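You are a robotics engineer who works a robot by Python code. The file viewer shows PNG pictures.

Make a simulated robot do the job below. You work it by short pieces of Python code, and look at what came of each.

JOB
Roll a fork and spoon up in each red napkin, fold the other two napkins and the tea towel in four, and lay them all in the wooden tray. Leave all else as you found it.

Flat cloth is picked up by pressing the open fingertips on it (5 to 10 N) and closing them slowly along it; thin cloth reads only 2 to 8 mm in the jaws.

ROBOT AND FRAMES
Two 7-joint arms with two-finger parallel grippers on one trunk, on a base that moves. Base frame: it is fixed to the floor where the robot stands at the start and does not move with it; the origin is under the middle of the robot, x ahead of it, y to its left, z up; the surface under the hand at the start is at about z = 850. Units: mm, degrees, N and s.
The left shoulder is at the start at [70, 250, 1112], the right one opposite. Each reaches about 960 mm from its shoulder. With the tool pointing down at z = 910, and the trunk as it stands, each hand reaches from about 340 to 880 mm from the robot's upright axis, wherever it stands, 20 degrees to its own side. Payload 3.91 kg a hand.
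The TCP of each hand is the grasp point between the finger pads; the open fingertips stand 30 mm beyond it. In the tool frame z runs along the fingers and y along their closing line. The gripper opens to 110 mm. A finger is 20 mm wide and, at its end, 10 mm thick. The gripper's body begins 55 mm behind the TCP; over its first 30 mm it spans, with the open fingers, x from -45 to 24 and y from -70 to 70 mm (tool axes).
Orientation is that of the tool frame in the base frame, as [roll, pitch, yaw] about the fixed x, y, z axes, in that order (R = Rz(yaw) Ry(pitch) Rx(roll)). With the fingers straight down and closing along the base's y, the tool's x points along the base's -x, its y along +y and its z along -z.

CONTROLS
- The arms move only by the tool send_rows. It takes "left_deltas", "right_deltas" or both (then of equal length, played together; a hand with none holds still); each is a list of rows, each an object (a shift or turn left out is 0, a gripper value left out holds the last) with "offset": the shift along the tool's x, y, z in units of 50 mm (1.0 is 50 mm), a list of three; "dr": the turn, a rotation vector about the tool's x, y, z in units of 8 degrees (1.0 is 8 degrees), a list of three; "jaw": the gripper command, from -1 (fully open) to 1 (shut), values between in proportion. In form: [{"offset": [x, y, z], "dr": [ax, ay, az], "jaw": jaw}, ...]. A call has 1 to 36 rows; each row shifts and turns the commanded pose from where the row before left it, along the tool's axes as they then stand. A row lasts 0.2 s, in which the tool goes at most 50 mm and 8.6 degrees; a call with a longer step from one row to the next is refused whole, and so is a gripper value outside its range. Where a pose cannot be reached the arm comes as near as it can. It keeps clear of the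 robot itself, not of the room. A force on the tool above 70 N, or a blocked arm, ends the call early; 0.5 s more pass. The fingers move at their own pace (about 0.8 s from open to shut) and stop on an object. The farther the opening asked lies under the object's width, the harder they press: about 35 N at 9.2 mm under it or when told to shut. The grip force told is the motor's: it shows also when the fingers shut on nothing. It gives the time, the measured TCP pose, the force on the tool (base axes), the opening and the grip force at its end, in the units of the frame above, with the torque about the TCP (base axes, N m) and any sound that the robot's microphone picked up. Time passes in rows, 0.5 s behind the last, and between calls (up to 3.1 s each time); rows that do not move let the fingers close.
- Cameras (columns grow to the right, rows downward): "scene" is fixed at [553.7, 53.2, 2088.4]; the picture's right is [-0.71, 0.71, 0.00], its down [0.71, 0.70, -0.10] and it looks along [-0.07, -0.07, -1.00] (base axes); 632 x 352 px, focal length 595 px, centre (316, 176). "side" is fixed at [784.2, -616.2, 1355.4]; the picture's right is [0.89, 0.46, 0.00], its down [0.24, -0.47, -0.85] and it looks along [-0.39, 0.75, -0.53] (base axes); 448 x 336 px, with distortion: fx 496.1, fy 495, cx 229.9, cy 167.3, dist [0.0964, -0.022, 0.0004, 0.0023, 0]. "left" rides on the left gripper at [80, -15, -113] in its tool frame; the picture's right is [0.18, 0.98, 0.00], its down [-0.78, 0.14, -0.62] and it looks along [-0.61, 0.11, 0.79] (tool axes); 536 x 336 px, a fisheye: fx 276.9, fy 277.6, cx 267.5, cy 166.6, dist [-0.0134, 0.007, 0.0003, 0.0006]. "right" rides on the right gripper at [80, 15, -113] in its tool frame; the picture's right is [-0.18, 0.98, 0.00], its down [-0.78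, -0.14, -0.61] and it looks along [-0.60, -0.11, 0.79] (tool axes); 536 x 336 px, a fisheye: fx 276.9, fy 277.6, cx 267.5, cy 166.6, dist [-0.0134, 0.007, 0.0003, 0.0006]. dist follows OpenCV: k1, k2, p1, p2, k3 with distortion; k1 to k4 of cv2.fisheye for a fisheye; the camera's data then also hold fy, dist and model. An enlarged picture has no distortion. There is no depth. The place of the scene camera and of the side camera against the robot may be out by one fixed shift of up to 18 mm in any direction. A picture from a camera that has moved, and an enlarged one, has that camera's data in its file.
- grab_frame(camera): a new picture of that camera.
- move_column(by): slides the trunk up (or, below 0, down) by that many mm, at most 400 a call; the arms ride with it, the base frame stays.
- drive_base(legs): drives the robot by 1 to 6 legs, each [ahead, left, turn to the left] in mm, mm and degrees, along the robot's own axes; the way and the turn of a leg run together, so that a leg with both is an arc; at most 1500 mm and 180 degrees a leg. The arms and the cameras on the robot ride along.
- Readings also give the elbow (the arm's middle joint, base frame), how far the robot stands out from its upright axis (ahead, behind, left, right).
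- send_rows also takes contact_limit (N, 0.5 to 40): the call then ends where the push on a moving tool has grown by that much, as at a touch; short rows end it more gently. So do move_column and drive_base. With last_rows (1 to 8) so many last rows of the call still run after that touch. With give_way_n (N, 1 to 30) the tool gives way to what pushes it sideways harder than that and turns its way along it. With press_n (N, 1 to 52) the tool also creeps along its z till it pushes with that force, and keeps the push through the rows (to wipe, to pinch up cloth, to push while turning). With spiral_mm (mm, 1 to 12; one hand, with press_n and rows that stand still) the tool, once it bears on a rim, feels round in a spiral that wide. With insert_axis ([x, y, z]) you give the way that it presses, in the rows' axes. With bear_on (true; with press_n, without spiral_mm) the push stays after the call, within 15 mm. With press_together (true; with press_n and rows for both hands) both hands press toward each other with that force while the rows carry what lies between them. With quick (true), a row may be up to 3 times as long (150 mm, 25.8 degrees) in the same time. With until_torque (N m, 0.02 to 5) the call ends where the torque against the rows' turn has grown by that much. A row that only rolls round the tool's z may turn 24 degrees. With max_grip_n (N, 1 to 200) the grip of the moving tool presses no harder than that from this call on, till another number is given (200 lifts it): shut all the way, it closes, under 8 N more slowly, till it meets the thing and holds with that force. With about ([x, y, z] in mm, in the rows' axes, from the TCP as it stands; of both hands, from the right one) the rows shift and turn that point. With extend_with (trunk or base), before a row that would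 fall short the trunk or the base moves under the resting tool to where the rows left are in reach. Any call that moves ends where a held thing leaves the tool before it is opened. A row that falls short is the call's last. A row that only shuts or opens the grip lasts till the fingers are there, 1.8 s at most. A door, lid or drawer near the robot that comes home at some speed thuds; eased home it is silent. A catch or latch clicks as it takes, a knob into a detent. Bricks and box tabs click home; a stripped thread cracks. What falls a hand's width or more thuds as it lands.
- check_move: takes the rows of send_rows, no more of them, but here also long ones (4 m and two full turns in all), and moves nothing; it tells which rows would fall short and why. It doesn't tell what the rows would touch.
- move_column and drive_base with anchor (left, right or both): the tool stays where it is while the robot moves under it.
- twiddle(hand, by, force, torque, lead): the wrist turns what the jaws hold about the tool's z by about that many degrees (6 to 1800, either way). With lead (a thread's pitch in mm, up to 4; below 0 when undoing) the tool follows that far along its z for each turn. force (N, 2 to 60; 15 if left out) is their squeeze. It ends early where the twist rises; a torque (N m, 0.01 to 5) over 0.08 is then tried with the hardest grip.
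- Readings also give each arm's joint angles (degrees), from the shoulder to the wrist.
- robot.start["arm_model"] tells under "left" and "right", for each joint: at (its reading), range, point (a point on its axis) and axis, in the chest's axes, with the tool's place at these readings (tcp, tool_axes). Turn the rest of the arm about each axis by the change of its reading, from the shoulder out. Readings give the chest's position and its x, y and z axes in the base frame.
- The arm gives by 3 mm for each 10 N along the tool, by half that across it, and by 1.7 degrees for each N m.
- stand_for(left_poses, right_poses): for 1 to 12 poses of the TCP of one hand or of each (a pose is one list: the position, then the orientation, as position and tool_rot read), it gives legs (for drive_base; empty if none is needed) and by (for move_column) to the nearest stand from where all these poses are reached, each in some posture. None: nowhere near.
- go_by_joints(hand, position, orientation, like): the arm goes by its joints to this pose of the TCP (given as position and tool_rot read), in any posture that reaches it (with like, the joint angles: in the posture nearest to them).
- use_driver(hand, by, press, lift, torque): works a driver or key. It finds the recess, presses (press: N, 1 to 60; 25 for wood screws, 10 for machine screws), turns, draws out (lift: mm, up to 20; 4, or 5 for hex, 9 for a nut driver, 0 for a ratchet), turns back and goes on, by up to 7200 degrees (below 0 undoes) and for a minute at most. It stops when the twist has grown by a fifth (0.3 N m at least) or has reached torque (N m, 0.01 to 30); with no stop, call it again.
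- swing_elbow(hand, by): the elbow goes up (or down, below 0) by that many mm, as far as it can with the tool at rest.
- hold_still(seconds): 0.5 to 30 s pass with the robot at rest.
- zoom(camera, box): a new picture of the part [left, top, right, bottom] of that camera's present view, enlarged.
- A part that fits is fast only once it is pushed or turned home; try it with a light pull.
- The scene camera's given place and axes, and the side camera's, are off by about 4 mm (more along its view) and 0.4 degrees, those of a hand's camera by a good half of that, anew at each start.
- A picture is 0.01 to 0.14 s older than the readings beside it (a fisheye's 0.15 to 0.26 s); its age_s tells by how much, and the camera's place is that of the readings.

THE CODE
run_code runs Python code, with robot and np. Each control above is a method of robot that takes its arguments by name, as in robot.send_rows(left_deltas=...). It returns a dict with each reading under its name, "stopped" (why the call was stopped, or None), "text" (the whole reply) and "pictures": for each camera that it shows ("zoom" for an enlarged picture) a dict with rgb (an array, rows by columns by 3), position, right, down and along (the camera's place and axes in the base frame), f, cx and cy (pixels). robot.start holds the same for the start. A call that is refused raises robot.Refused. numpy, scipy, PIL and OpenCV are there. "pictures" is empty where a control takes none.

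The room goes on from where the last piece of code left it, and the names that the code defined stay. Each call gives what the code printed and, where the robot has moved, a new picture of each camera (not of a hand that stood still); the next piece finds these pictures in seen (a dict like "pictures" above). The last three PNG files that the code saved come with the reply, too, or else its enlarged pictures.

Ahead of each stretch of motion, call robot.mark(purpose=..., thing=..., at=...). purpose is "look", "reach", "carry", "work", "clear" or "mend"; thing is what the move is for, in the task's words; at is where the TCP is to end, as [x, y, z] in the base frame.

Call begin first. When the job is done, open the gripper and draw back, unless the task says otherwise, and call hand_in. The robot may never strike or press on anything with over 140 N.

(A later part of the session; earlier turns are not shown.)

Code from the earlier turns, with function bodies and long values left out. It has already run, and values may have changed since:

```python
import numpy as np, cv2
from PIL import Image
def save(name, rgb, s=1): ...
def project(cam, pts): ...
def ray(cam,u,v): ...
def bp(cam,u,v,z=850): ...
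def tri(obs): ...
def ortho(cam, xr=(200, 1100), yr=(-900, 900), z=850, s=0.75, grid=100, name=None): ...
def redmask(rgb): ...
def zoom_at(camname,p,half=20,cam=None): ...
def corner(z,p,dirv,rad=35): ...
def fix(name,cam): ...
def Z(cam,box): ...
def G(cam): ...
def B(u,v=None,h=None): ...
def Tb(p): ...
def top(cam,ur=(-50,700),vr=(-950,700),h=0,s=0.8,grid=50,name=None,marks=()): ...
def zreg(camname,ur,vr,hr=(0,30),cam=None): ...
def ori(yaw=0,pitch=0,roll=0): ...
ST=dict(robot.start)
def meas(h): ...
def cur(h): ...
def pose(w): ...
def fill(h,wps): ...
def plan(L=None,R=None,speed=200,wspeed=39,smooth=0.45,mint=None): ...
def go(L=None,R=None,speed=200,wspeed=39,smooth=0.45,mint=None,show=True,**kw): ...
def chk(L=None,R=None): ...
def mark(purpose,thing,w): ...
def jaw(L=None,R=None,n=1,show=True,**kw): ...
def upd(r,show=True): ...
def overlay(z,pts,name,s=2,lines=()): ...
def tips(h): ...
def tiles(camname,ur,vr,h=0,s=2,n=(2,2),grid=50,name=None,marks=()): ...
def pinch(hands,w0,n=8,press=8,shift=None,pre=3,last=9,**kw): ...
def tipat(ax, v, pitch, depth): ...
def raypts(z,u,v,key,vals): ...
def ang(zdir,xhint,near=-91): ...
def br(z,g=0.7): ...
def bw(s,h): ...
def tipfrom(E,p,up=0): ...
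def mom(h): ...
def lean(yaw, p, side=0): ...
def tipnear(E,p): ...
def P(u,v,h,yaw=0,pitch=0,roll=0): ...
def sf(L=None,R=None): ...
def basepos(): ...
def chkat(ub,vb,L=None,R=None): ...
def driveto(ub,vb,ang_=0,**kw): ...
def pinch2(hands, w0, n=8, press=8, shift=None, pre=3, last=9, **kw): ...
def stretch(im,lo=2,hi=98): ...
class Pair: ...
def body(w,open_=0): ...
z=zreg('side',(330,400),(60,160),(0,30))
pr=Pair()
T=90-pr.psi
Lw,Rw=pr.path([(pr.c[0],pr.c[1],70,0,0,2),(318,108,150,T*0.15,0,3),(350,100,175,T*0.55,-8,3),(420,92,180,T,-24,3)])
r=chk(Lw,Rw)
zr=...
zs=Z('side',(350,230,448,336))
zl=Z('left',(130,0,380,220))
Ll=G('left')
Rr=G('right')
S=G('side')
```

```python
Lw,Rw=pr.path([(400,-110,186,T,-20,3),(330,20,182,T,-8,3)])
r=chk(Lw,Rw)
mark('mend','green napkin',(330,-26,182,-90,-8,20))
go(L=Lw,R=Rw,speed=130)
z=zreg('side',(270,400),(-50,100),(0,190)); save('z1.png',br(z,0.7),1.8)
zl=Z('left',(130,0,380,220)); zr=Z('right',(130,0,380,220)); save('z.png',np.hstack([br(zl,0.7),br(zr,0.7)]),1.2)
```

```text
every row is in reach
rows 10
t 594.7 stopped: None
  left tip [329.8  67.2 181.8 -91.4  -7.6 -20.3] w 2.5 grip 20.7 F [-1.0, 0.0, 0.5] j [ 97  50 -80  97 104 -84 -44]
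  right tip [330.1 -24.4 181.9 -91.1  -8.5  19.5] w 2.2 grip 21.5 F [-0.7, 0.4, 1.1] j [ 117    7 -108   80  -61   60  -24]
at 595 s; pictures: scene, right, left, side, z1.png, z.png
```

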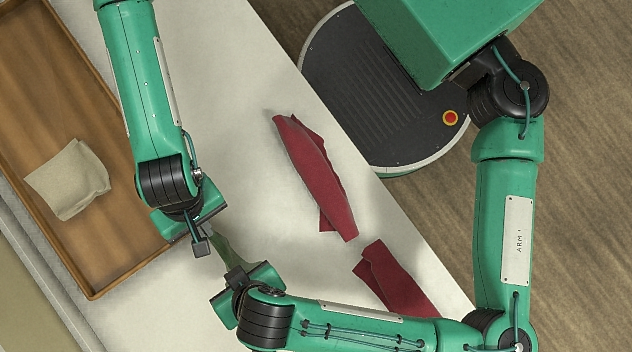

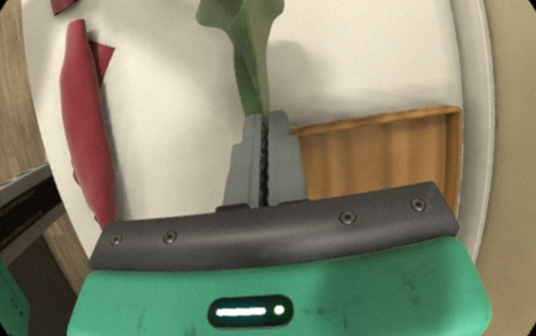

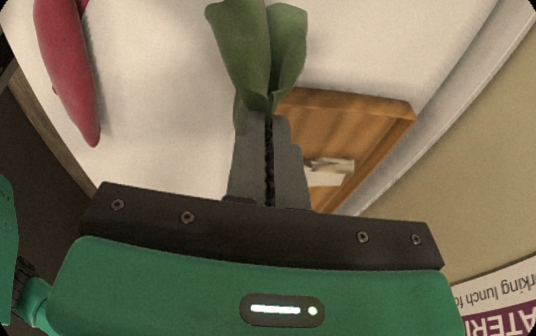

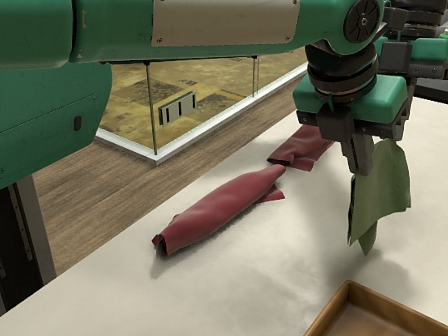

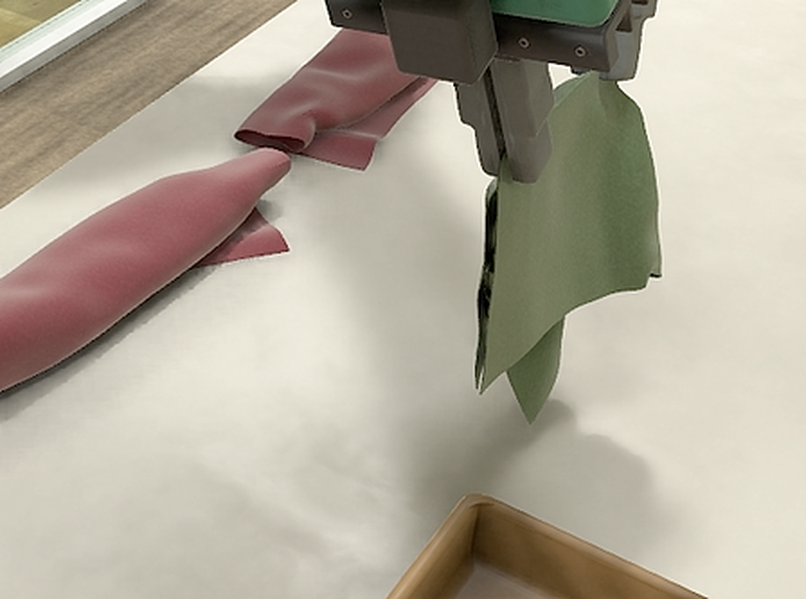

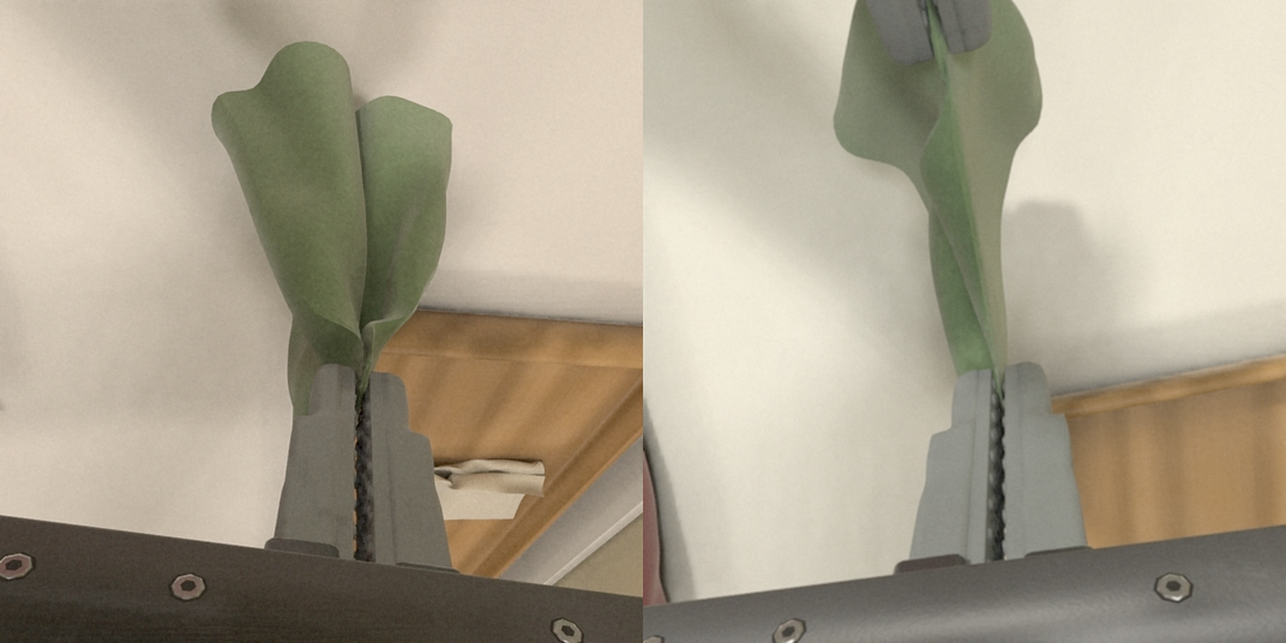

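```python
Lw,Rw=pr.path([(300,20,300,T,0,0)])
r=chk(Lw,Rw)
mark('mend','green napkin',(300,-24,300,-90,0,20))
go(L=Lw,R=Rw,speed=150,show=False)
Lw=[dict(w=30),dict(v=130,h=330,w=40),dict(u=290,v=190,h=290,roll=-30)]
Rw=[None,None,dict(roll=5)]
r=chk(Lw,Rw)
go(L=Lw,R=Rw,speed=130,mint=[0.4,0.3,0.3],smooth=0.3)
z=zreg('side',(230,370),(-100,100),(20,320)); save('z1.png',br(z,0.7),1.8)
zl=G('left'); zr=G('right'); save('z.png',np.vstack([br(zl,0.7),br(zr,0.7)]),1.6)
```

```text
every row is in reach
every row is in reach
rows 10
t 600.8 stopped: None
  left tip [289.3 189.6 289.5 -91.1  -0.1 -30.2] w 39.6 grip 0.0 F [-0.5, 0.7, 0.6] j [ 102   60  -73   86  121 -101  -54]
  right tip [300.7 -24.9 300.3 -90.9   0.1   5. ] w 2.2 grip 22.0 F [-1.1, -0.2, 0.6] j [ 125   -3 -104   61  -50   90  -28]
at 603 s; pictures: scene, right, left, side, z1.png, z.png
```

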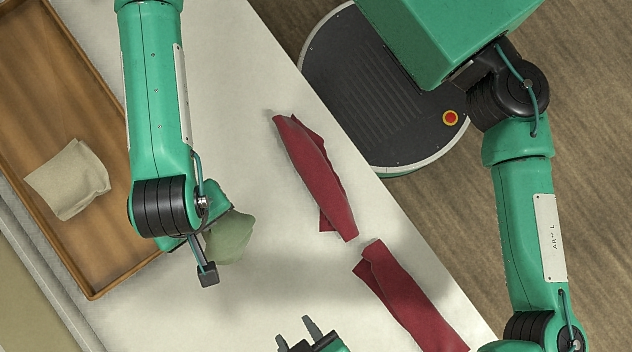

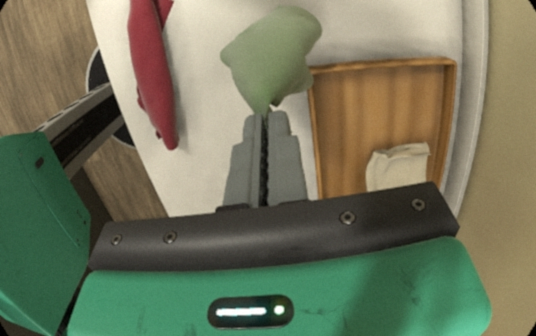

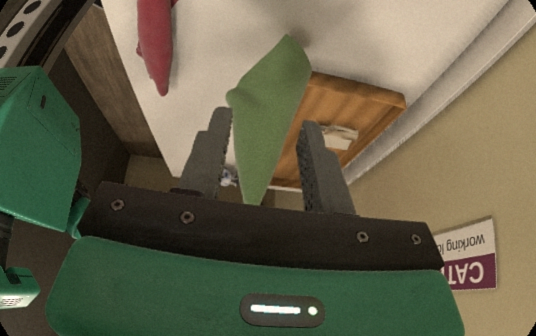

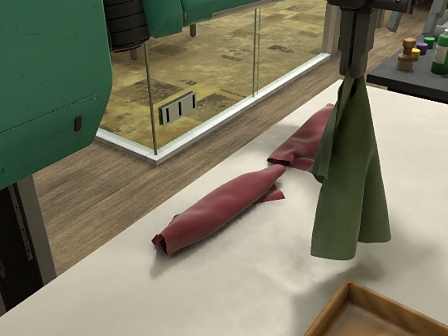

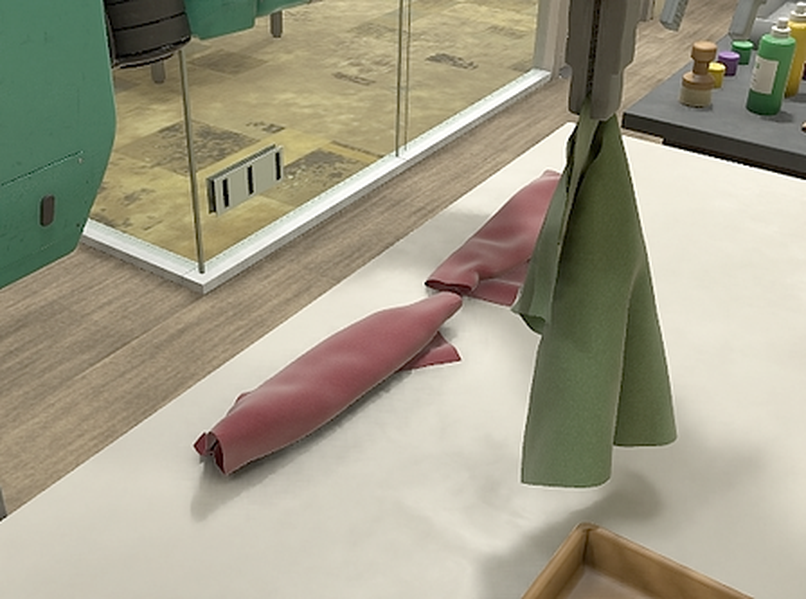

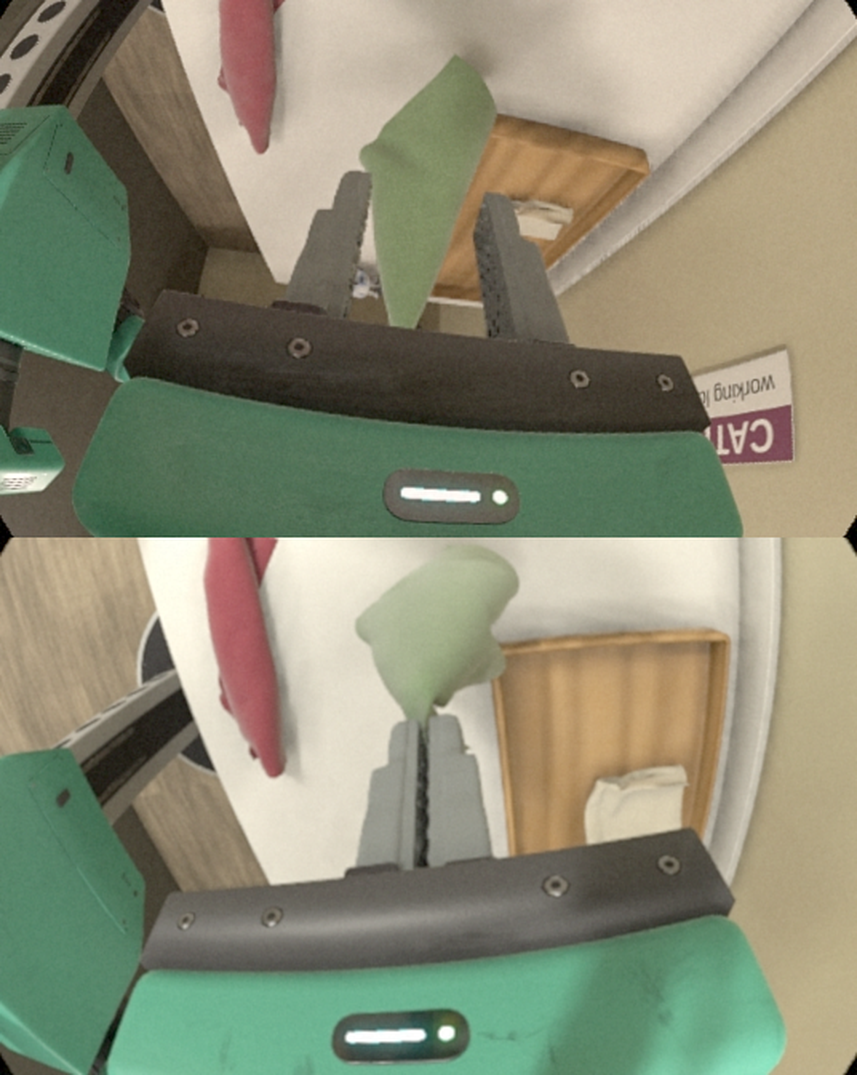

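```python
import inspect
print(cur('left'), cur('right'))
s=G('side'); sc=G('scene'); l=G('left')
save('a.png', s['rgb'], 2); save('b.png', sc['rgb'], 2); save('c.png', l['rgb'], 2)
```

```text
[289.3 189.6 289.5 -91.1  -0.1 -30.2  40. ] [300.7 -24.9 300.3 -90.9   0.1   5.    0. ]
at 603 s; pictures: a.png, b.png, c.png
```

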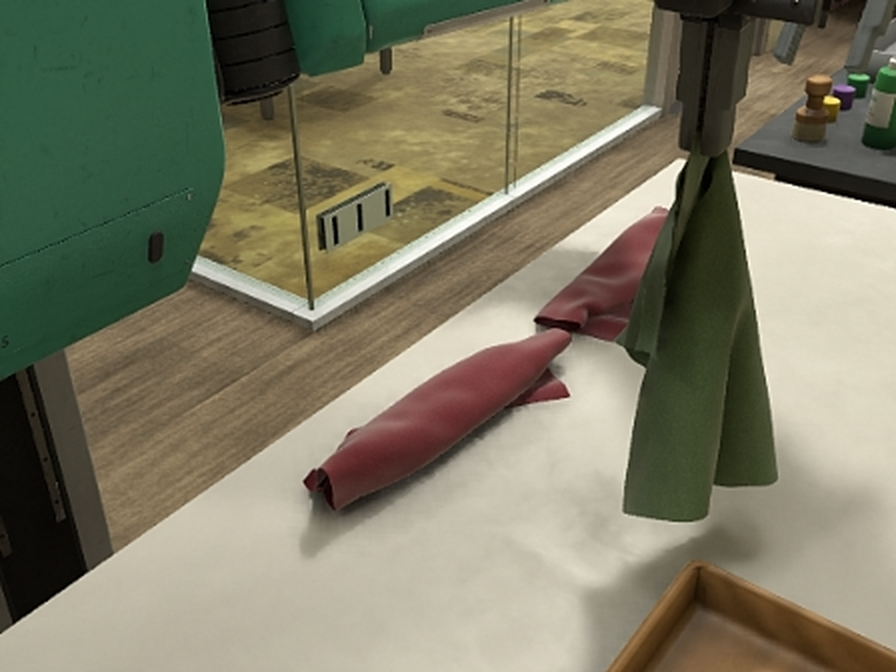

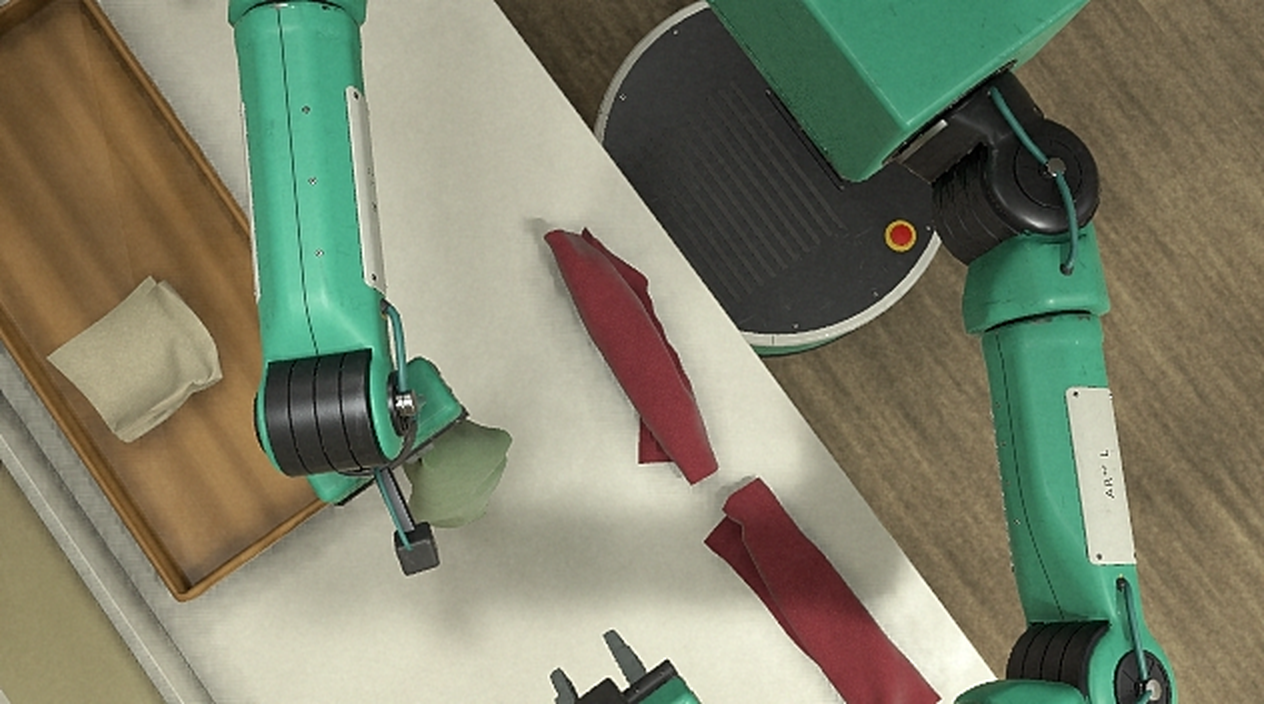

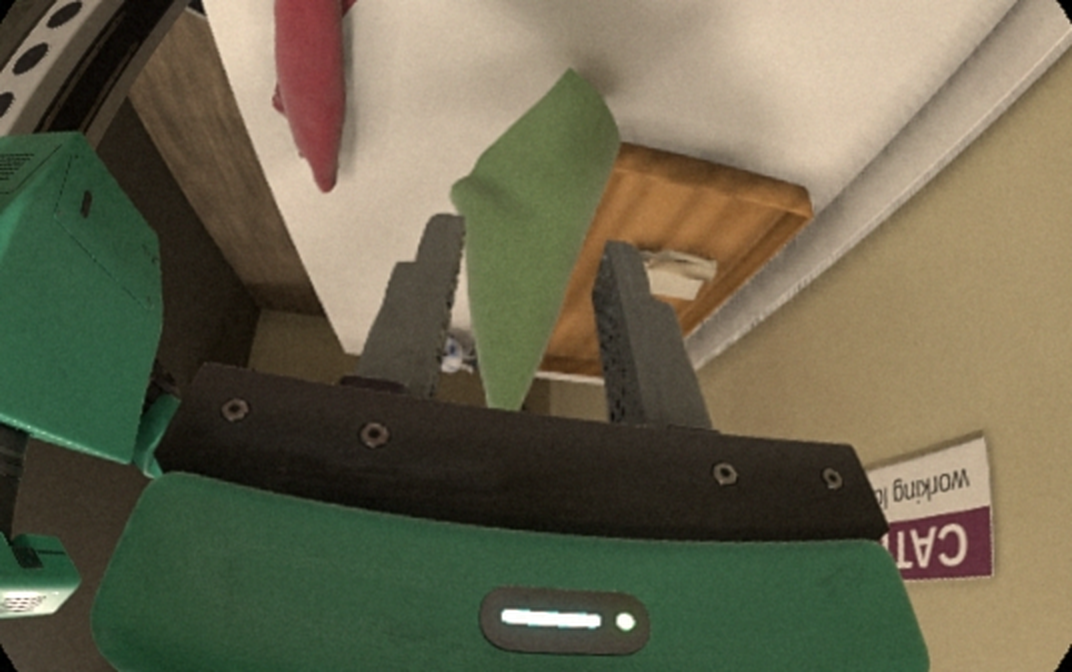

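```python
zs=Z('side',[280,60,420,270]); zc=Z('scene',[180,185,280,285]); zl=Z('left',[200,20,340,210])
print(zs['rgb'].shape, zc['rgb'].shape, zl['rgb'].shape)
save('a.png',br(zs,0.6) if False else zs['rgb'],2); save('b.png',zc['rgb'],2); save('c.png',zl['rgb'],2)
```

```text
(333, 448, 3) (352, 632, 3) (536, 536, 3)
at 603 s; pictures: a.png, b.png, c.png
```

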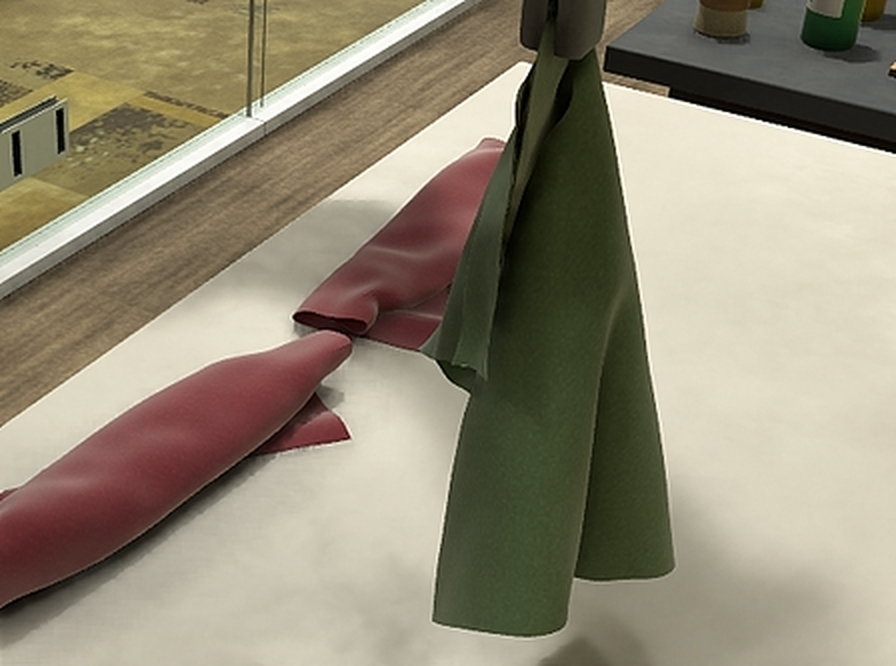

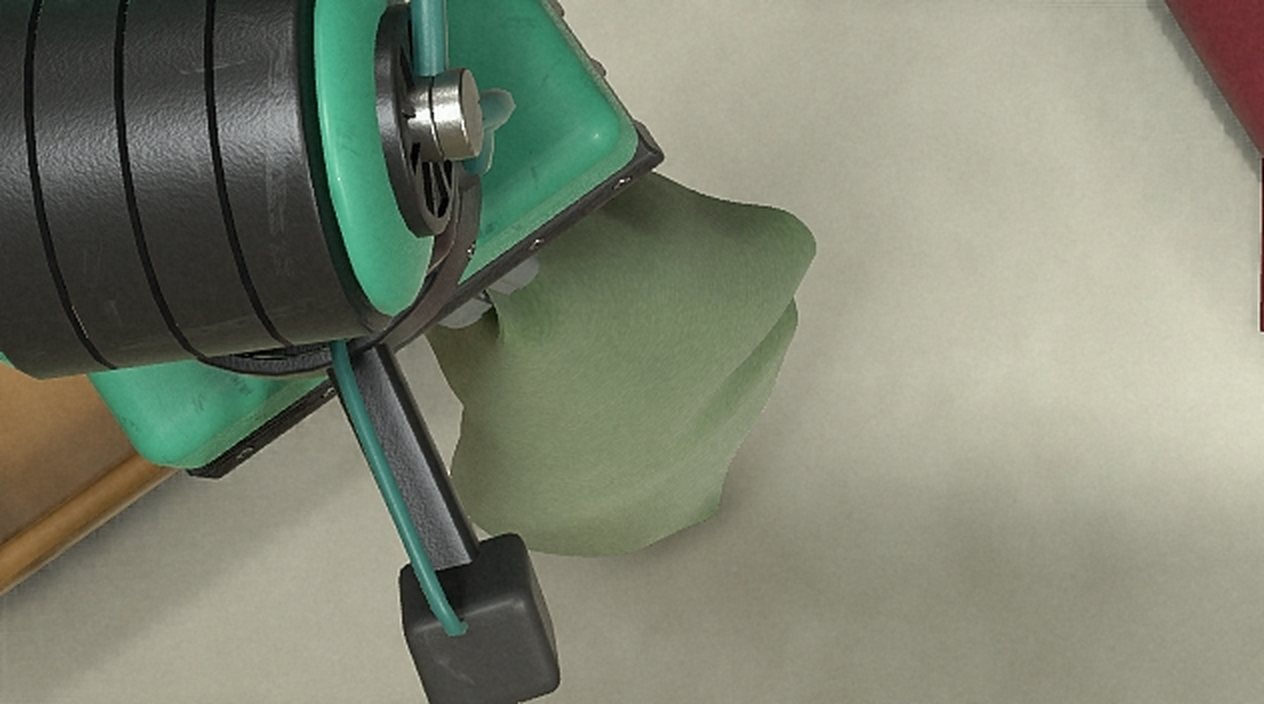

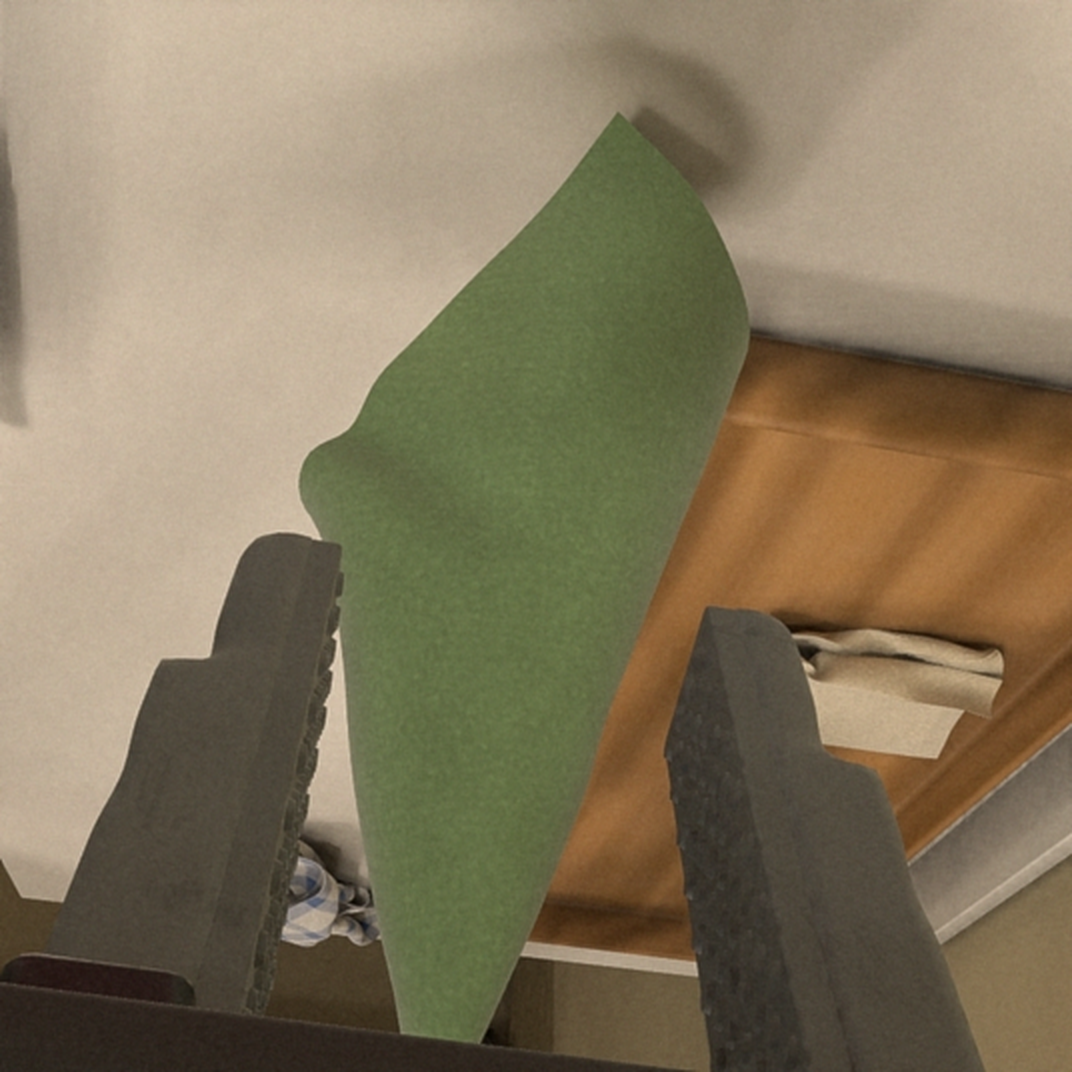

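```python
zs=Z('side',[295,120,365,200]); r=G('right'); zr=Z('right',[200,60,380,240])
def brr(rgb,g): return (255*(np.asarray(rgb)/255.)**g).astype(np.uint8)
save('a.png',brr(zs['rgb'],0.6),2); save('b.png',r['rgb'],2); save('c.png',brr(zr['rgb'],0.8),2)
```

```text
at 603 s; pictures: a.png, b.png, c.png
```

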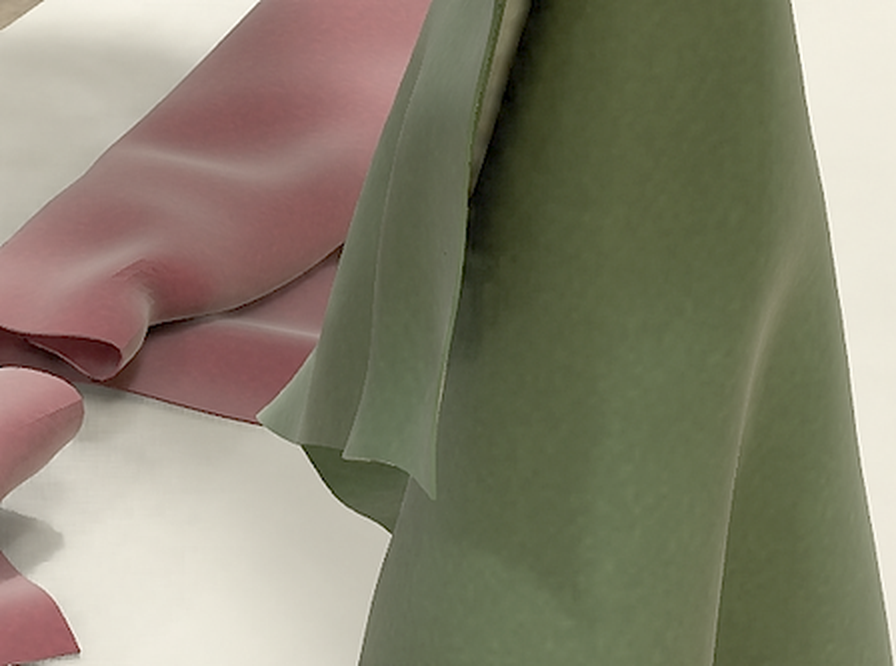

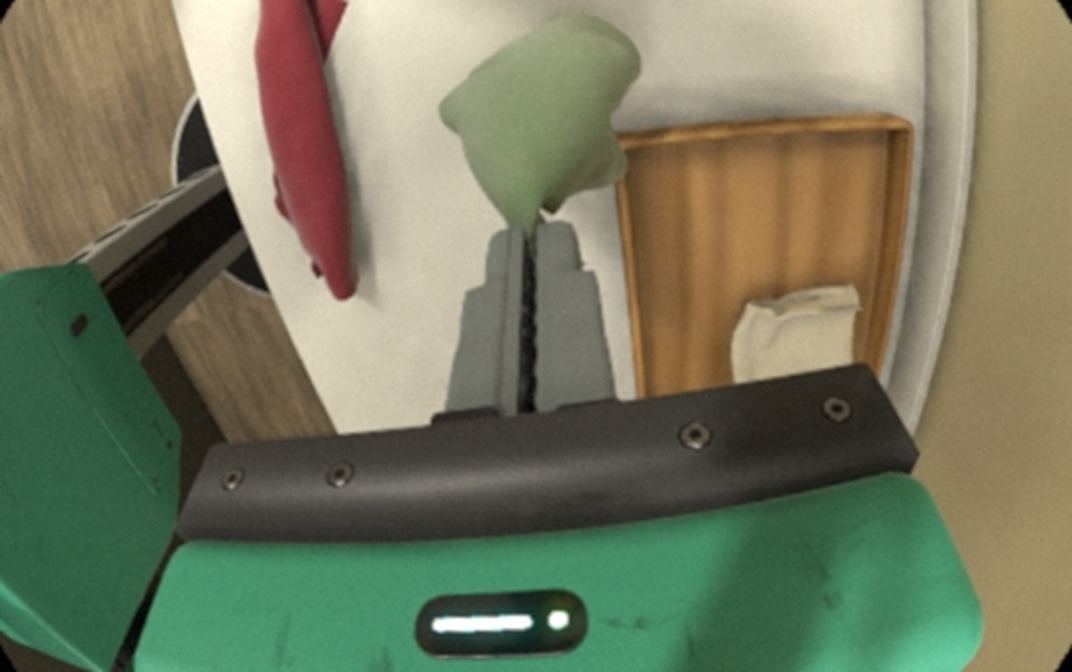

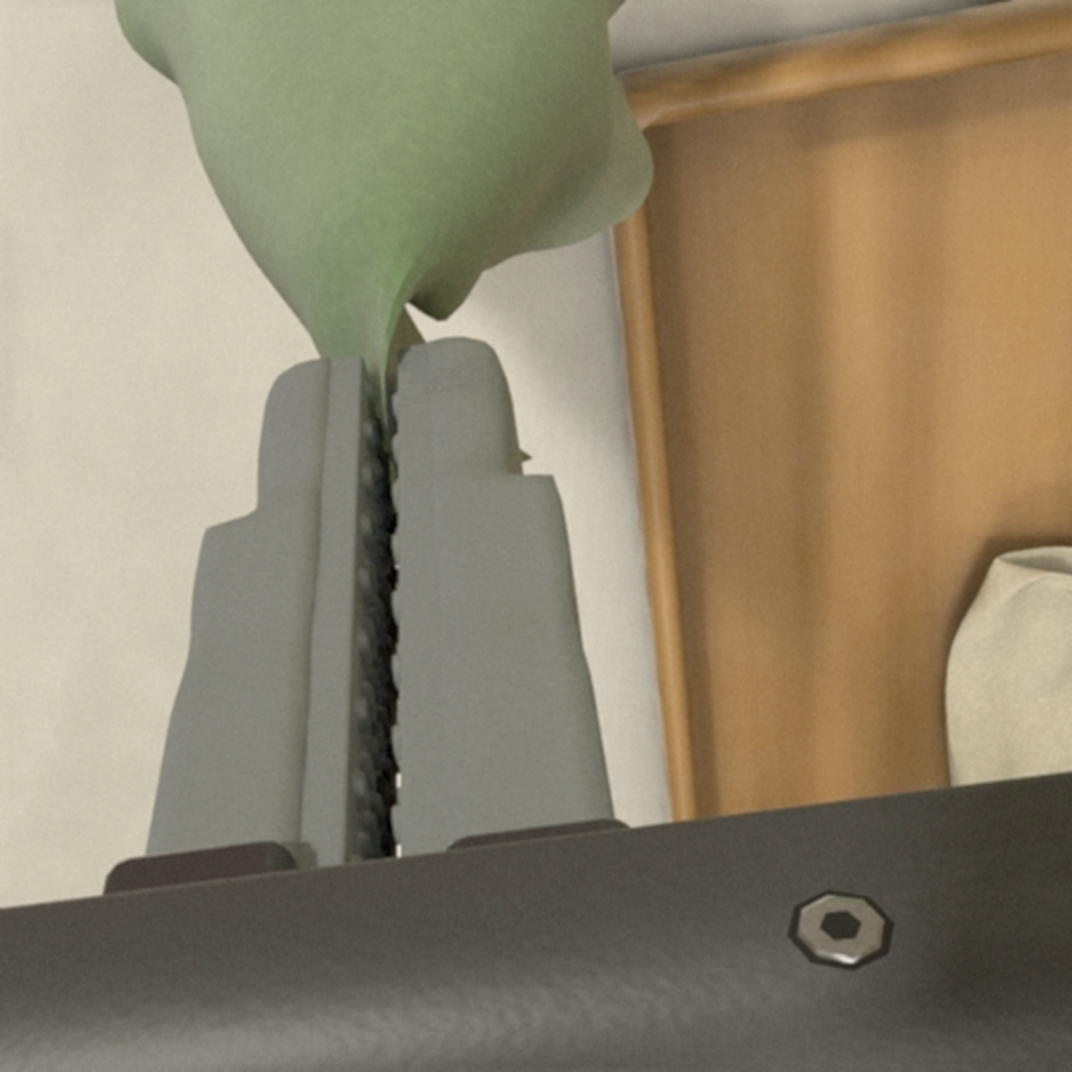

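```python
p,e=tri([(zs,436/2,498/2),(zr,531/2,458/2)]); print('B',Tb(p).round(1),e)
p,e=tri([(zs,257/2,417/2),(zr,531/2,458/2)]); print('A?',Tb(p).round(1),e)
print('A ray',raypts(zs,257/2,417/2,'h',[220,200,190,180,170,160]).round(0))
print('B ray',raypts(zs,436/2,498/2,'h',[220,200,190,180,170,160]).round(0))
g=np.array([300.7,-24.9,300.3])
for nm,(x,y) in dict(A=(257,417),Bc=(436,498)).items():
    P=raypts(zs,x/2,y/2,'h',np.arange(220,150,-10)); print(nm,np.linalg.norm(P-g,axis=1).round(0))
zs2=Z('side',[280,60,420,270])
# lower corner seen by left cam
print(raypts(zl,618/2,113/2,'h',[0,10,20,30,40,50,60]).round(0))
print(np.linalg.norm(raypts(zl,618/2,113/2,'h',[0,10,20,30,40,50,60])-g,axis=1).round(0))
print(ST.keys())
```

```text
B [312.5 -85.1 193. ] [0.669780418111558, 0.6697804181115133]
A? [300.2 -87.9 198.5] [13.885954996939372, 13.88595499693915]
A ray [[ 300. -120.  220.]
 [ 287.  -91.  200.]
 [ 280.  -77.  190.]
 [ 273.  -62.  180.]
 [ 266.  -48.  170.]
 [ 259.  -33.  160.]]
B ray [[ 328. -124.  220.]
 [ 316.  -95.  200.]
 [ 310.  -81.  190.]
 [ 304.  -66.  180.]
 [ 298.  -52.  170.]
 [ 292.  -38.  160.]]
A [125. 121. 121. 124. 129. 137. 147.]
Bc [130. 126. 123. 124. 127. 133. 141.]
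[[321.  19.   0.]
 [320.  27.  10.]
 [319.  36.  20.]
 [317.  44.  30.]
 [316.  52.  40.]
 [315.  61.  50.]
 [314.  69.  60.]]
[304. 296. 287. 279. 272. 265. 258.]
dict_keys(['stopped', 'text', 't', 'left_position', 'left_tool_rot', 'left_ft_force', 'left_moment', 'left_gripper_width', 'left_finger_force', 'left_joint angles', 'left_elbow', 'right_position', 'right_tool_rot', 'right_ft_force', 'right_moment', 'right_gripper_width', 'right_finger_force', 'right_joint angles', 'right_elbow', 'trunk travel left (down, up)', 'robot x, y, heading', 'stands out', 'chest position', 'chest axes', 'pictures', 'arm_model', "left joints allow a turn about the tool's z of", "right joints allow a turn about the tool's z of", 'left_mean force', 'right_mean force', 'stopped in row 5 (right hand)', 'stopped in row 7 (left hand)', 'right hand out of reach, approached as far as the arm can', 'left hand out of reach, approached as far as the arm can', 'left_still pressing with'])
at 603 s; pictures: 1039_zoom.png
```

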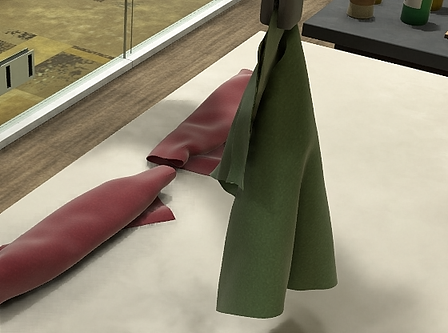

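```python
am=robot.start['arm_model']
for h in ('left','right'):
    print(h,[ (j['range']) for j in am[h]['joints']] if 'joints' in am[h] else am[h].keys())
print(ST['right_joint angles'],ST['left_joint angles'],ST["right joints allow a turn about the tool's z of"])
print(basepos())
r=chk(L=[dict(u=300,v=170,h=280,yaw=-91,roll=-60)],R=[dict(u=300,v=-40,h=320,yaw=0,roll=10),dict(u=300,v=-60,h=330,yaw=85,roll=25)])
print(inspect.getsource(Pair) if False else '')
```

```text
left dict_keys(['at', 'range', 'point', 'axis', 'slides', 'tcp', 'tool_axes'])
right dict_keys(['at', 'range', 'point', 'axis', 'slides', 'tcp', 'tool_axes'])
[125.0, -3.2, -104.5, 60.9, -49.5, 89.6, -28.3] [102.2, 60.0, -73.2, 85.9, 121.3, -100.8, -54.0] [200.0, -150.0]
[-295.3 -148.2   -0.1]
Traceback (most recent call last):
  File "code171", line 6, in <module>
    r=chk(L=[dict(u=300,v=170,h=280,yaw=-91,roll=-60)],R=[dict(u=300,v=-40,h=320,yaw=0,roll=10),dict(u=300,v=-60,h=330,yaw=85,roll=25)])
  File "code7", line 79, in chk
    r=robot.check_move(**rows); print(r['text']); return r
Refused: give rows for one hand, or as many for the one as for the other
at 603 s; pictures: none, as the robot has not moved
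```

```python
print(am['right']['range'],am['right']['at']); print(am['left']['range'])
r=chk(L=[None,None,dict(u=300,v=170,h=280,yaw=-91,roll=-60)],R=[dict(u=300,v=-40,h=320,yaw=0,roll=10),dict(u=300,v=-50,h=325,yaw=45,roll=15),dict(u=300,v=-60,h=330,yaw=85,roll=25)])
```

```text
[[-66.0, 170.0], [-23.0, 147.0], [-147.0, 147.0], [2.0, 144.0], [-164.0, 164.0], [-115.0, 115.0], [-172.0, 172.0]] [106.14, 53.43, -88.28, 123.82, -73.95, 96.83, -108.44]
[[-66.0, 170.0], [-23.0, 147.0], [-147.0, 147.0], [2.0, 144.0], [-164.0, 164.0], [-115.0, 115.0], [-172.0, 172.0]]
right hand would fall short: row 3 (row 3: joint 7 at its end (1 is at the shoulder); short by 7.0 mm and 21.0 degrees; another posture of the arm reaches the last pose; with extend_with the robot looks for a place from which the rows are in reach)
at 603 s; pictures: scene, side
```

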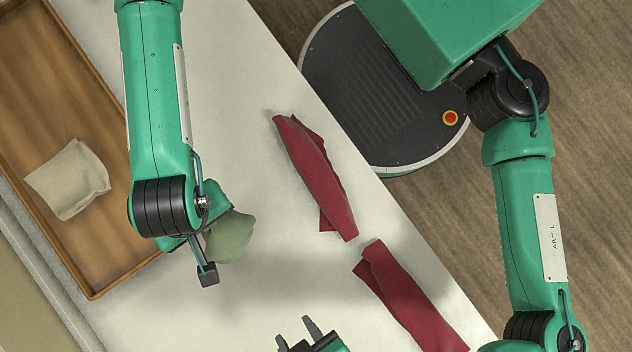

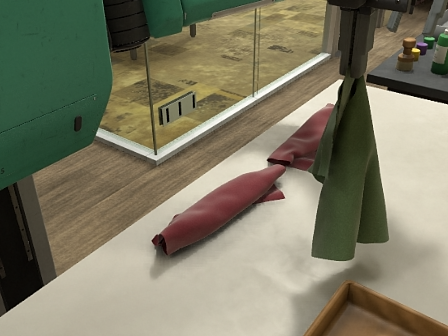

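```python
Rw=[dict(u=300,v=-40,h=320,yaw=-180,roll=10),dict(u=300,v=-50,h=325,yaw=-225,roll=15),dict(u=300,v=-60,h=330,yaw=-268,roll=25)]
Lw=[None,None,dict(u=300,v=170,h=280,yaw=-91,roll=-60)]
r=chk(L=Lw,R=Rw)
for yawR in (-270,-250,-235):
    Rw2=Rw+[dict(u=330,v=-210,h=330,yaw=yawR,roll=20),dict(u=500,v=-210,h=260,pitch=-15),dict(u=600,v=-210,h=170,pitch=-30),dict(u=540,v=-210,h=100,pitch=-35),dict(u=460,v=-210,h=25,pitch=-33)]
    Lw2=Lw+[dict(u=330,v=-95,h=330,yaw=-90,roll=-20),dict(u=500,v=-95,h=260,pitch=-15),dict(u=600,v=-95,h=170,pitch=-30),dict(u=540,v=-95,h=100,pitch=-35),dict(u=460,v=-95,h=25,pitch=-33)]
    print(yawR); r=chk(L=Lw2,R=Rw2)
```

```text
every row is in reach
-270
every row is in reach
-250
every row is in reach
-235
every row is in reach
at 603 s; pictures: scene, side
```

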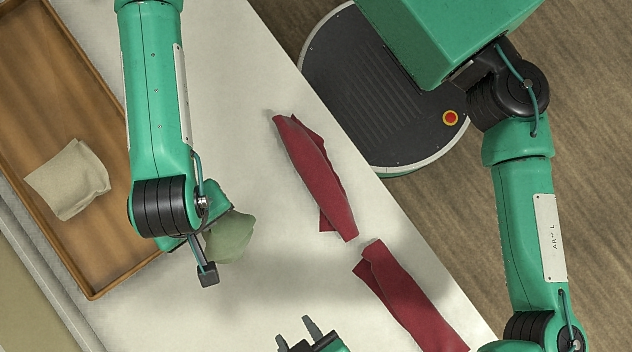

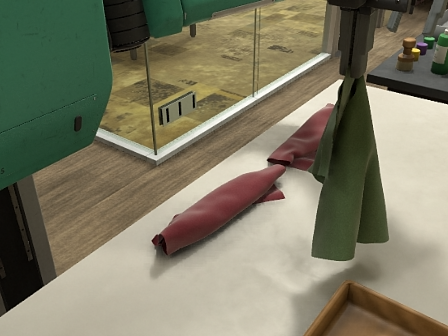

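```python
mark('reach','green napkin (both upper corners)',(300,10,235,-91,0,-60))
r=go(L=[dict(u=295,v=175,h=282,roll=-42,w=50),dict(u=300,v=130,h=270,yaw=-90,roll=-60,w=62)],R=[dict(u=300,v=-42,h=318,yaw=-180,roll=12),dict(u=300,v=-60,h=335,yaw=-269,roll=25)],speed=150)
print(cur('left').round(1),cur('right').round(1))
```

```text
rows 26
t 608.6 stopped: None
  left tip [299.7 130.7 270.  -90.3   0.1 -59.6] w 60.7 grip 0.1 F [-1.0, 0.5, 1.2] j [ 88  63 -68  89 141 -80 -60]
  right tip [ 298.8  -59.5  335.  -269.    -0.    25.1] w 2.2 grip 20.9 F [-1.4, -0.2, 1.3] j [ 140    5 -127   74  -16   66  132]
[299.7 130.7 270.  -90.3   0.1 -59.6  62. ] [ 298.8  -59.5  335.  -269.    -0.    25.1    0. ]
at 609 s; pictures: scene, right, left, side
```

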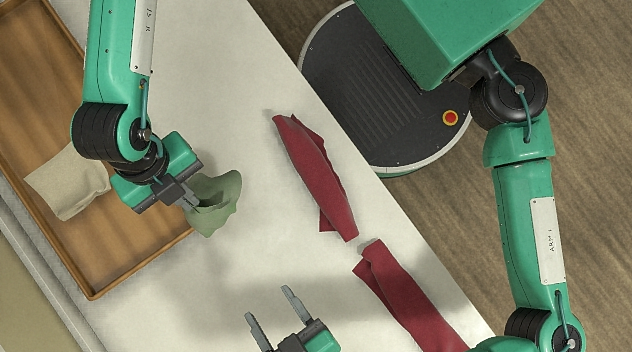

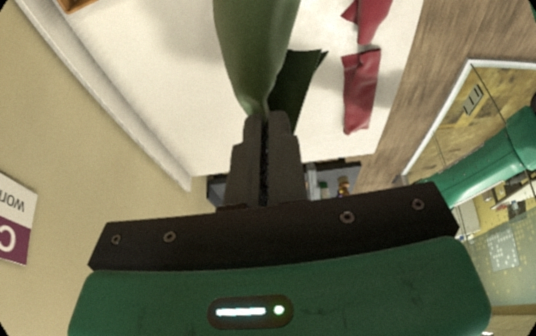

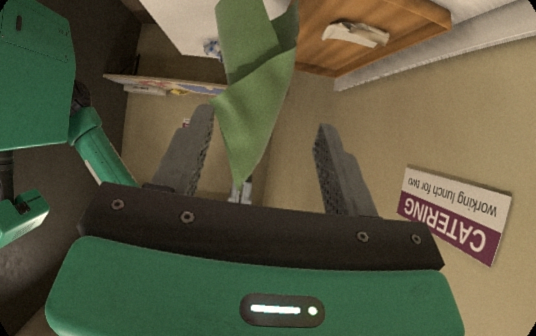

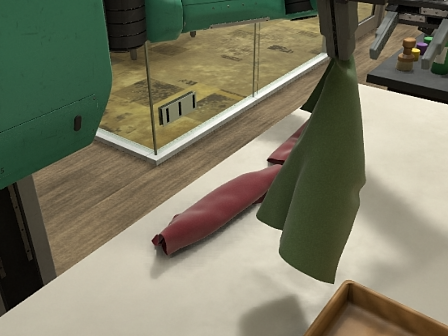

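```python
zs=Z('side',[270,50,390,170]); zc=Z('scene',[170,160,260,245]); zl=Z('left',[180,40,320,200]); zr=Z('right',[230,20,350,140])
def mont(ims,name,H=700):
    out=[]
    for a in ims:
        a=np.asarray(a).astype(np.uint8); s=H/a.shape[0]; out.append(cv2.resize(a,(int(a.shape[1]*s),H),interpolation=cv2.INTER_CUBIC))
    Image.fromarray(np.hstack(out)).save(name); print([ (o.shape[1], round(H/np.asarray(a).shape[0],4)) for o,a in zip(out,ims)])
mont([brr(zs['rgb'],0.6),brr(zr['rgb'],0.5)],'a.png',670); save('b.png',zc['rgb'],2); save('c.png',zl['rgb'],2)
```

```text
[(901, 2.012), (670, 1.25)]
at 610 s; pictures: a.png, b.png, c.png
```

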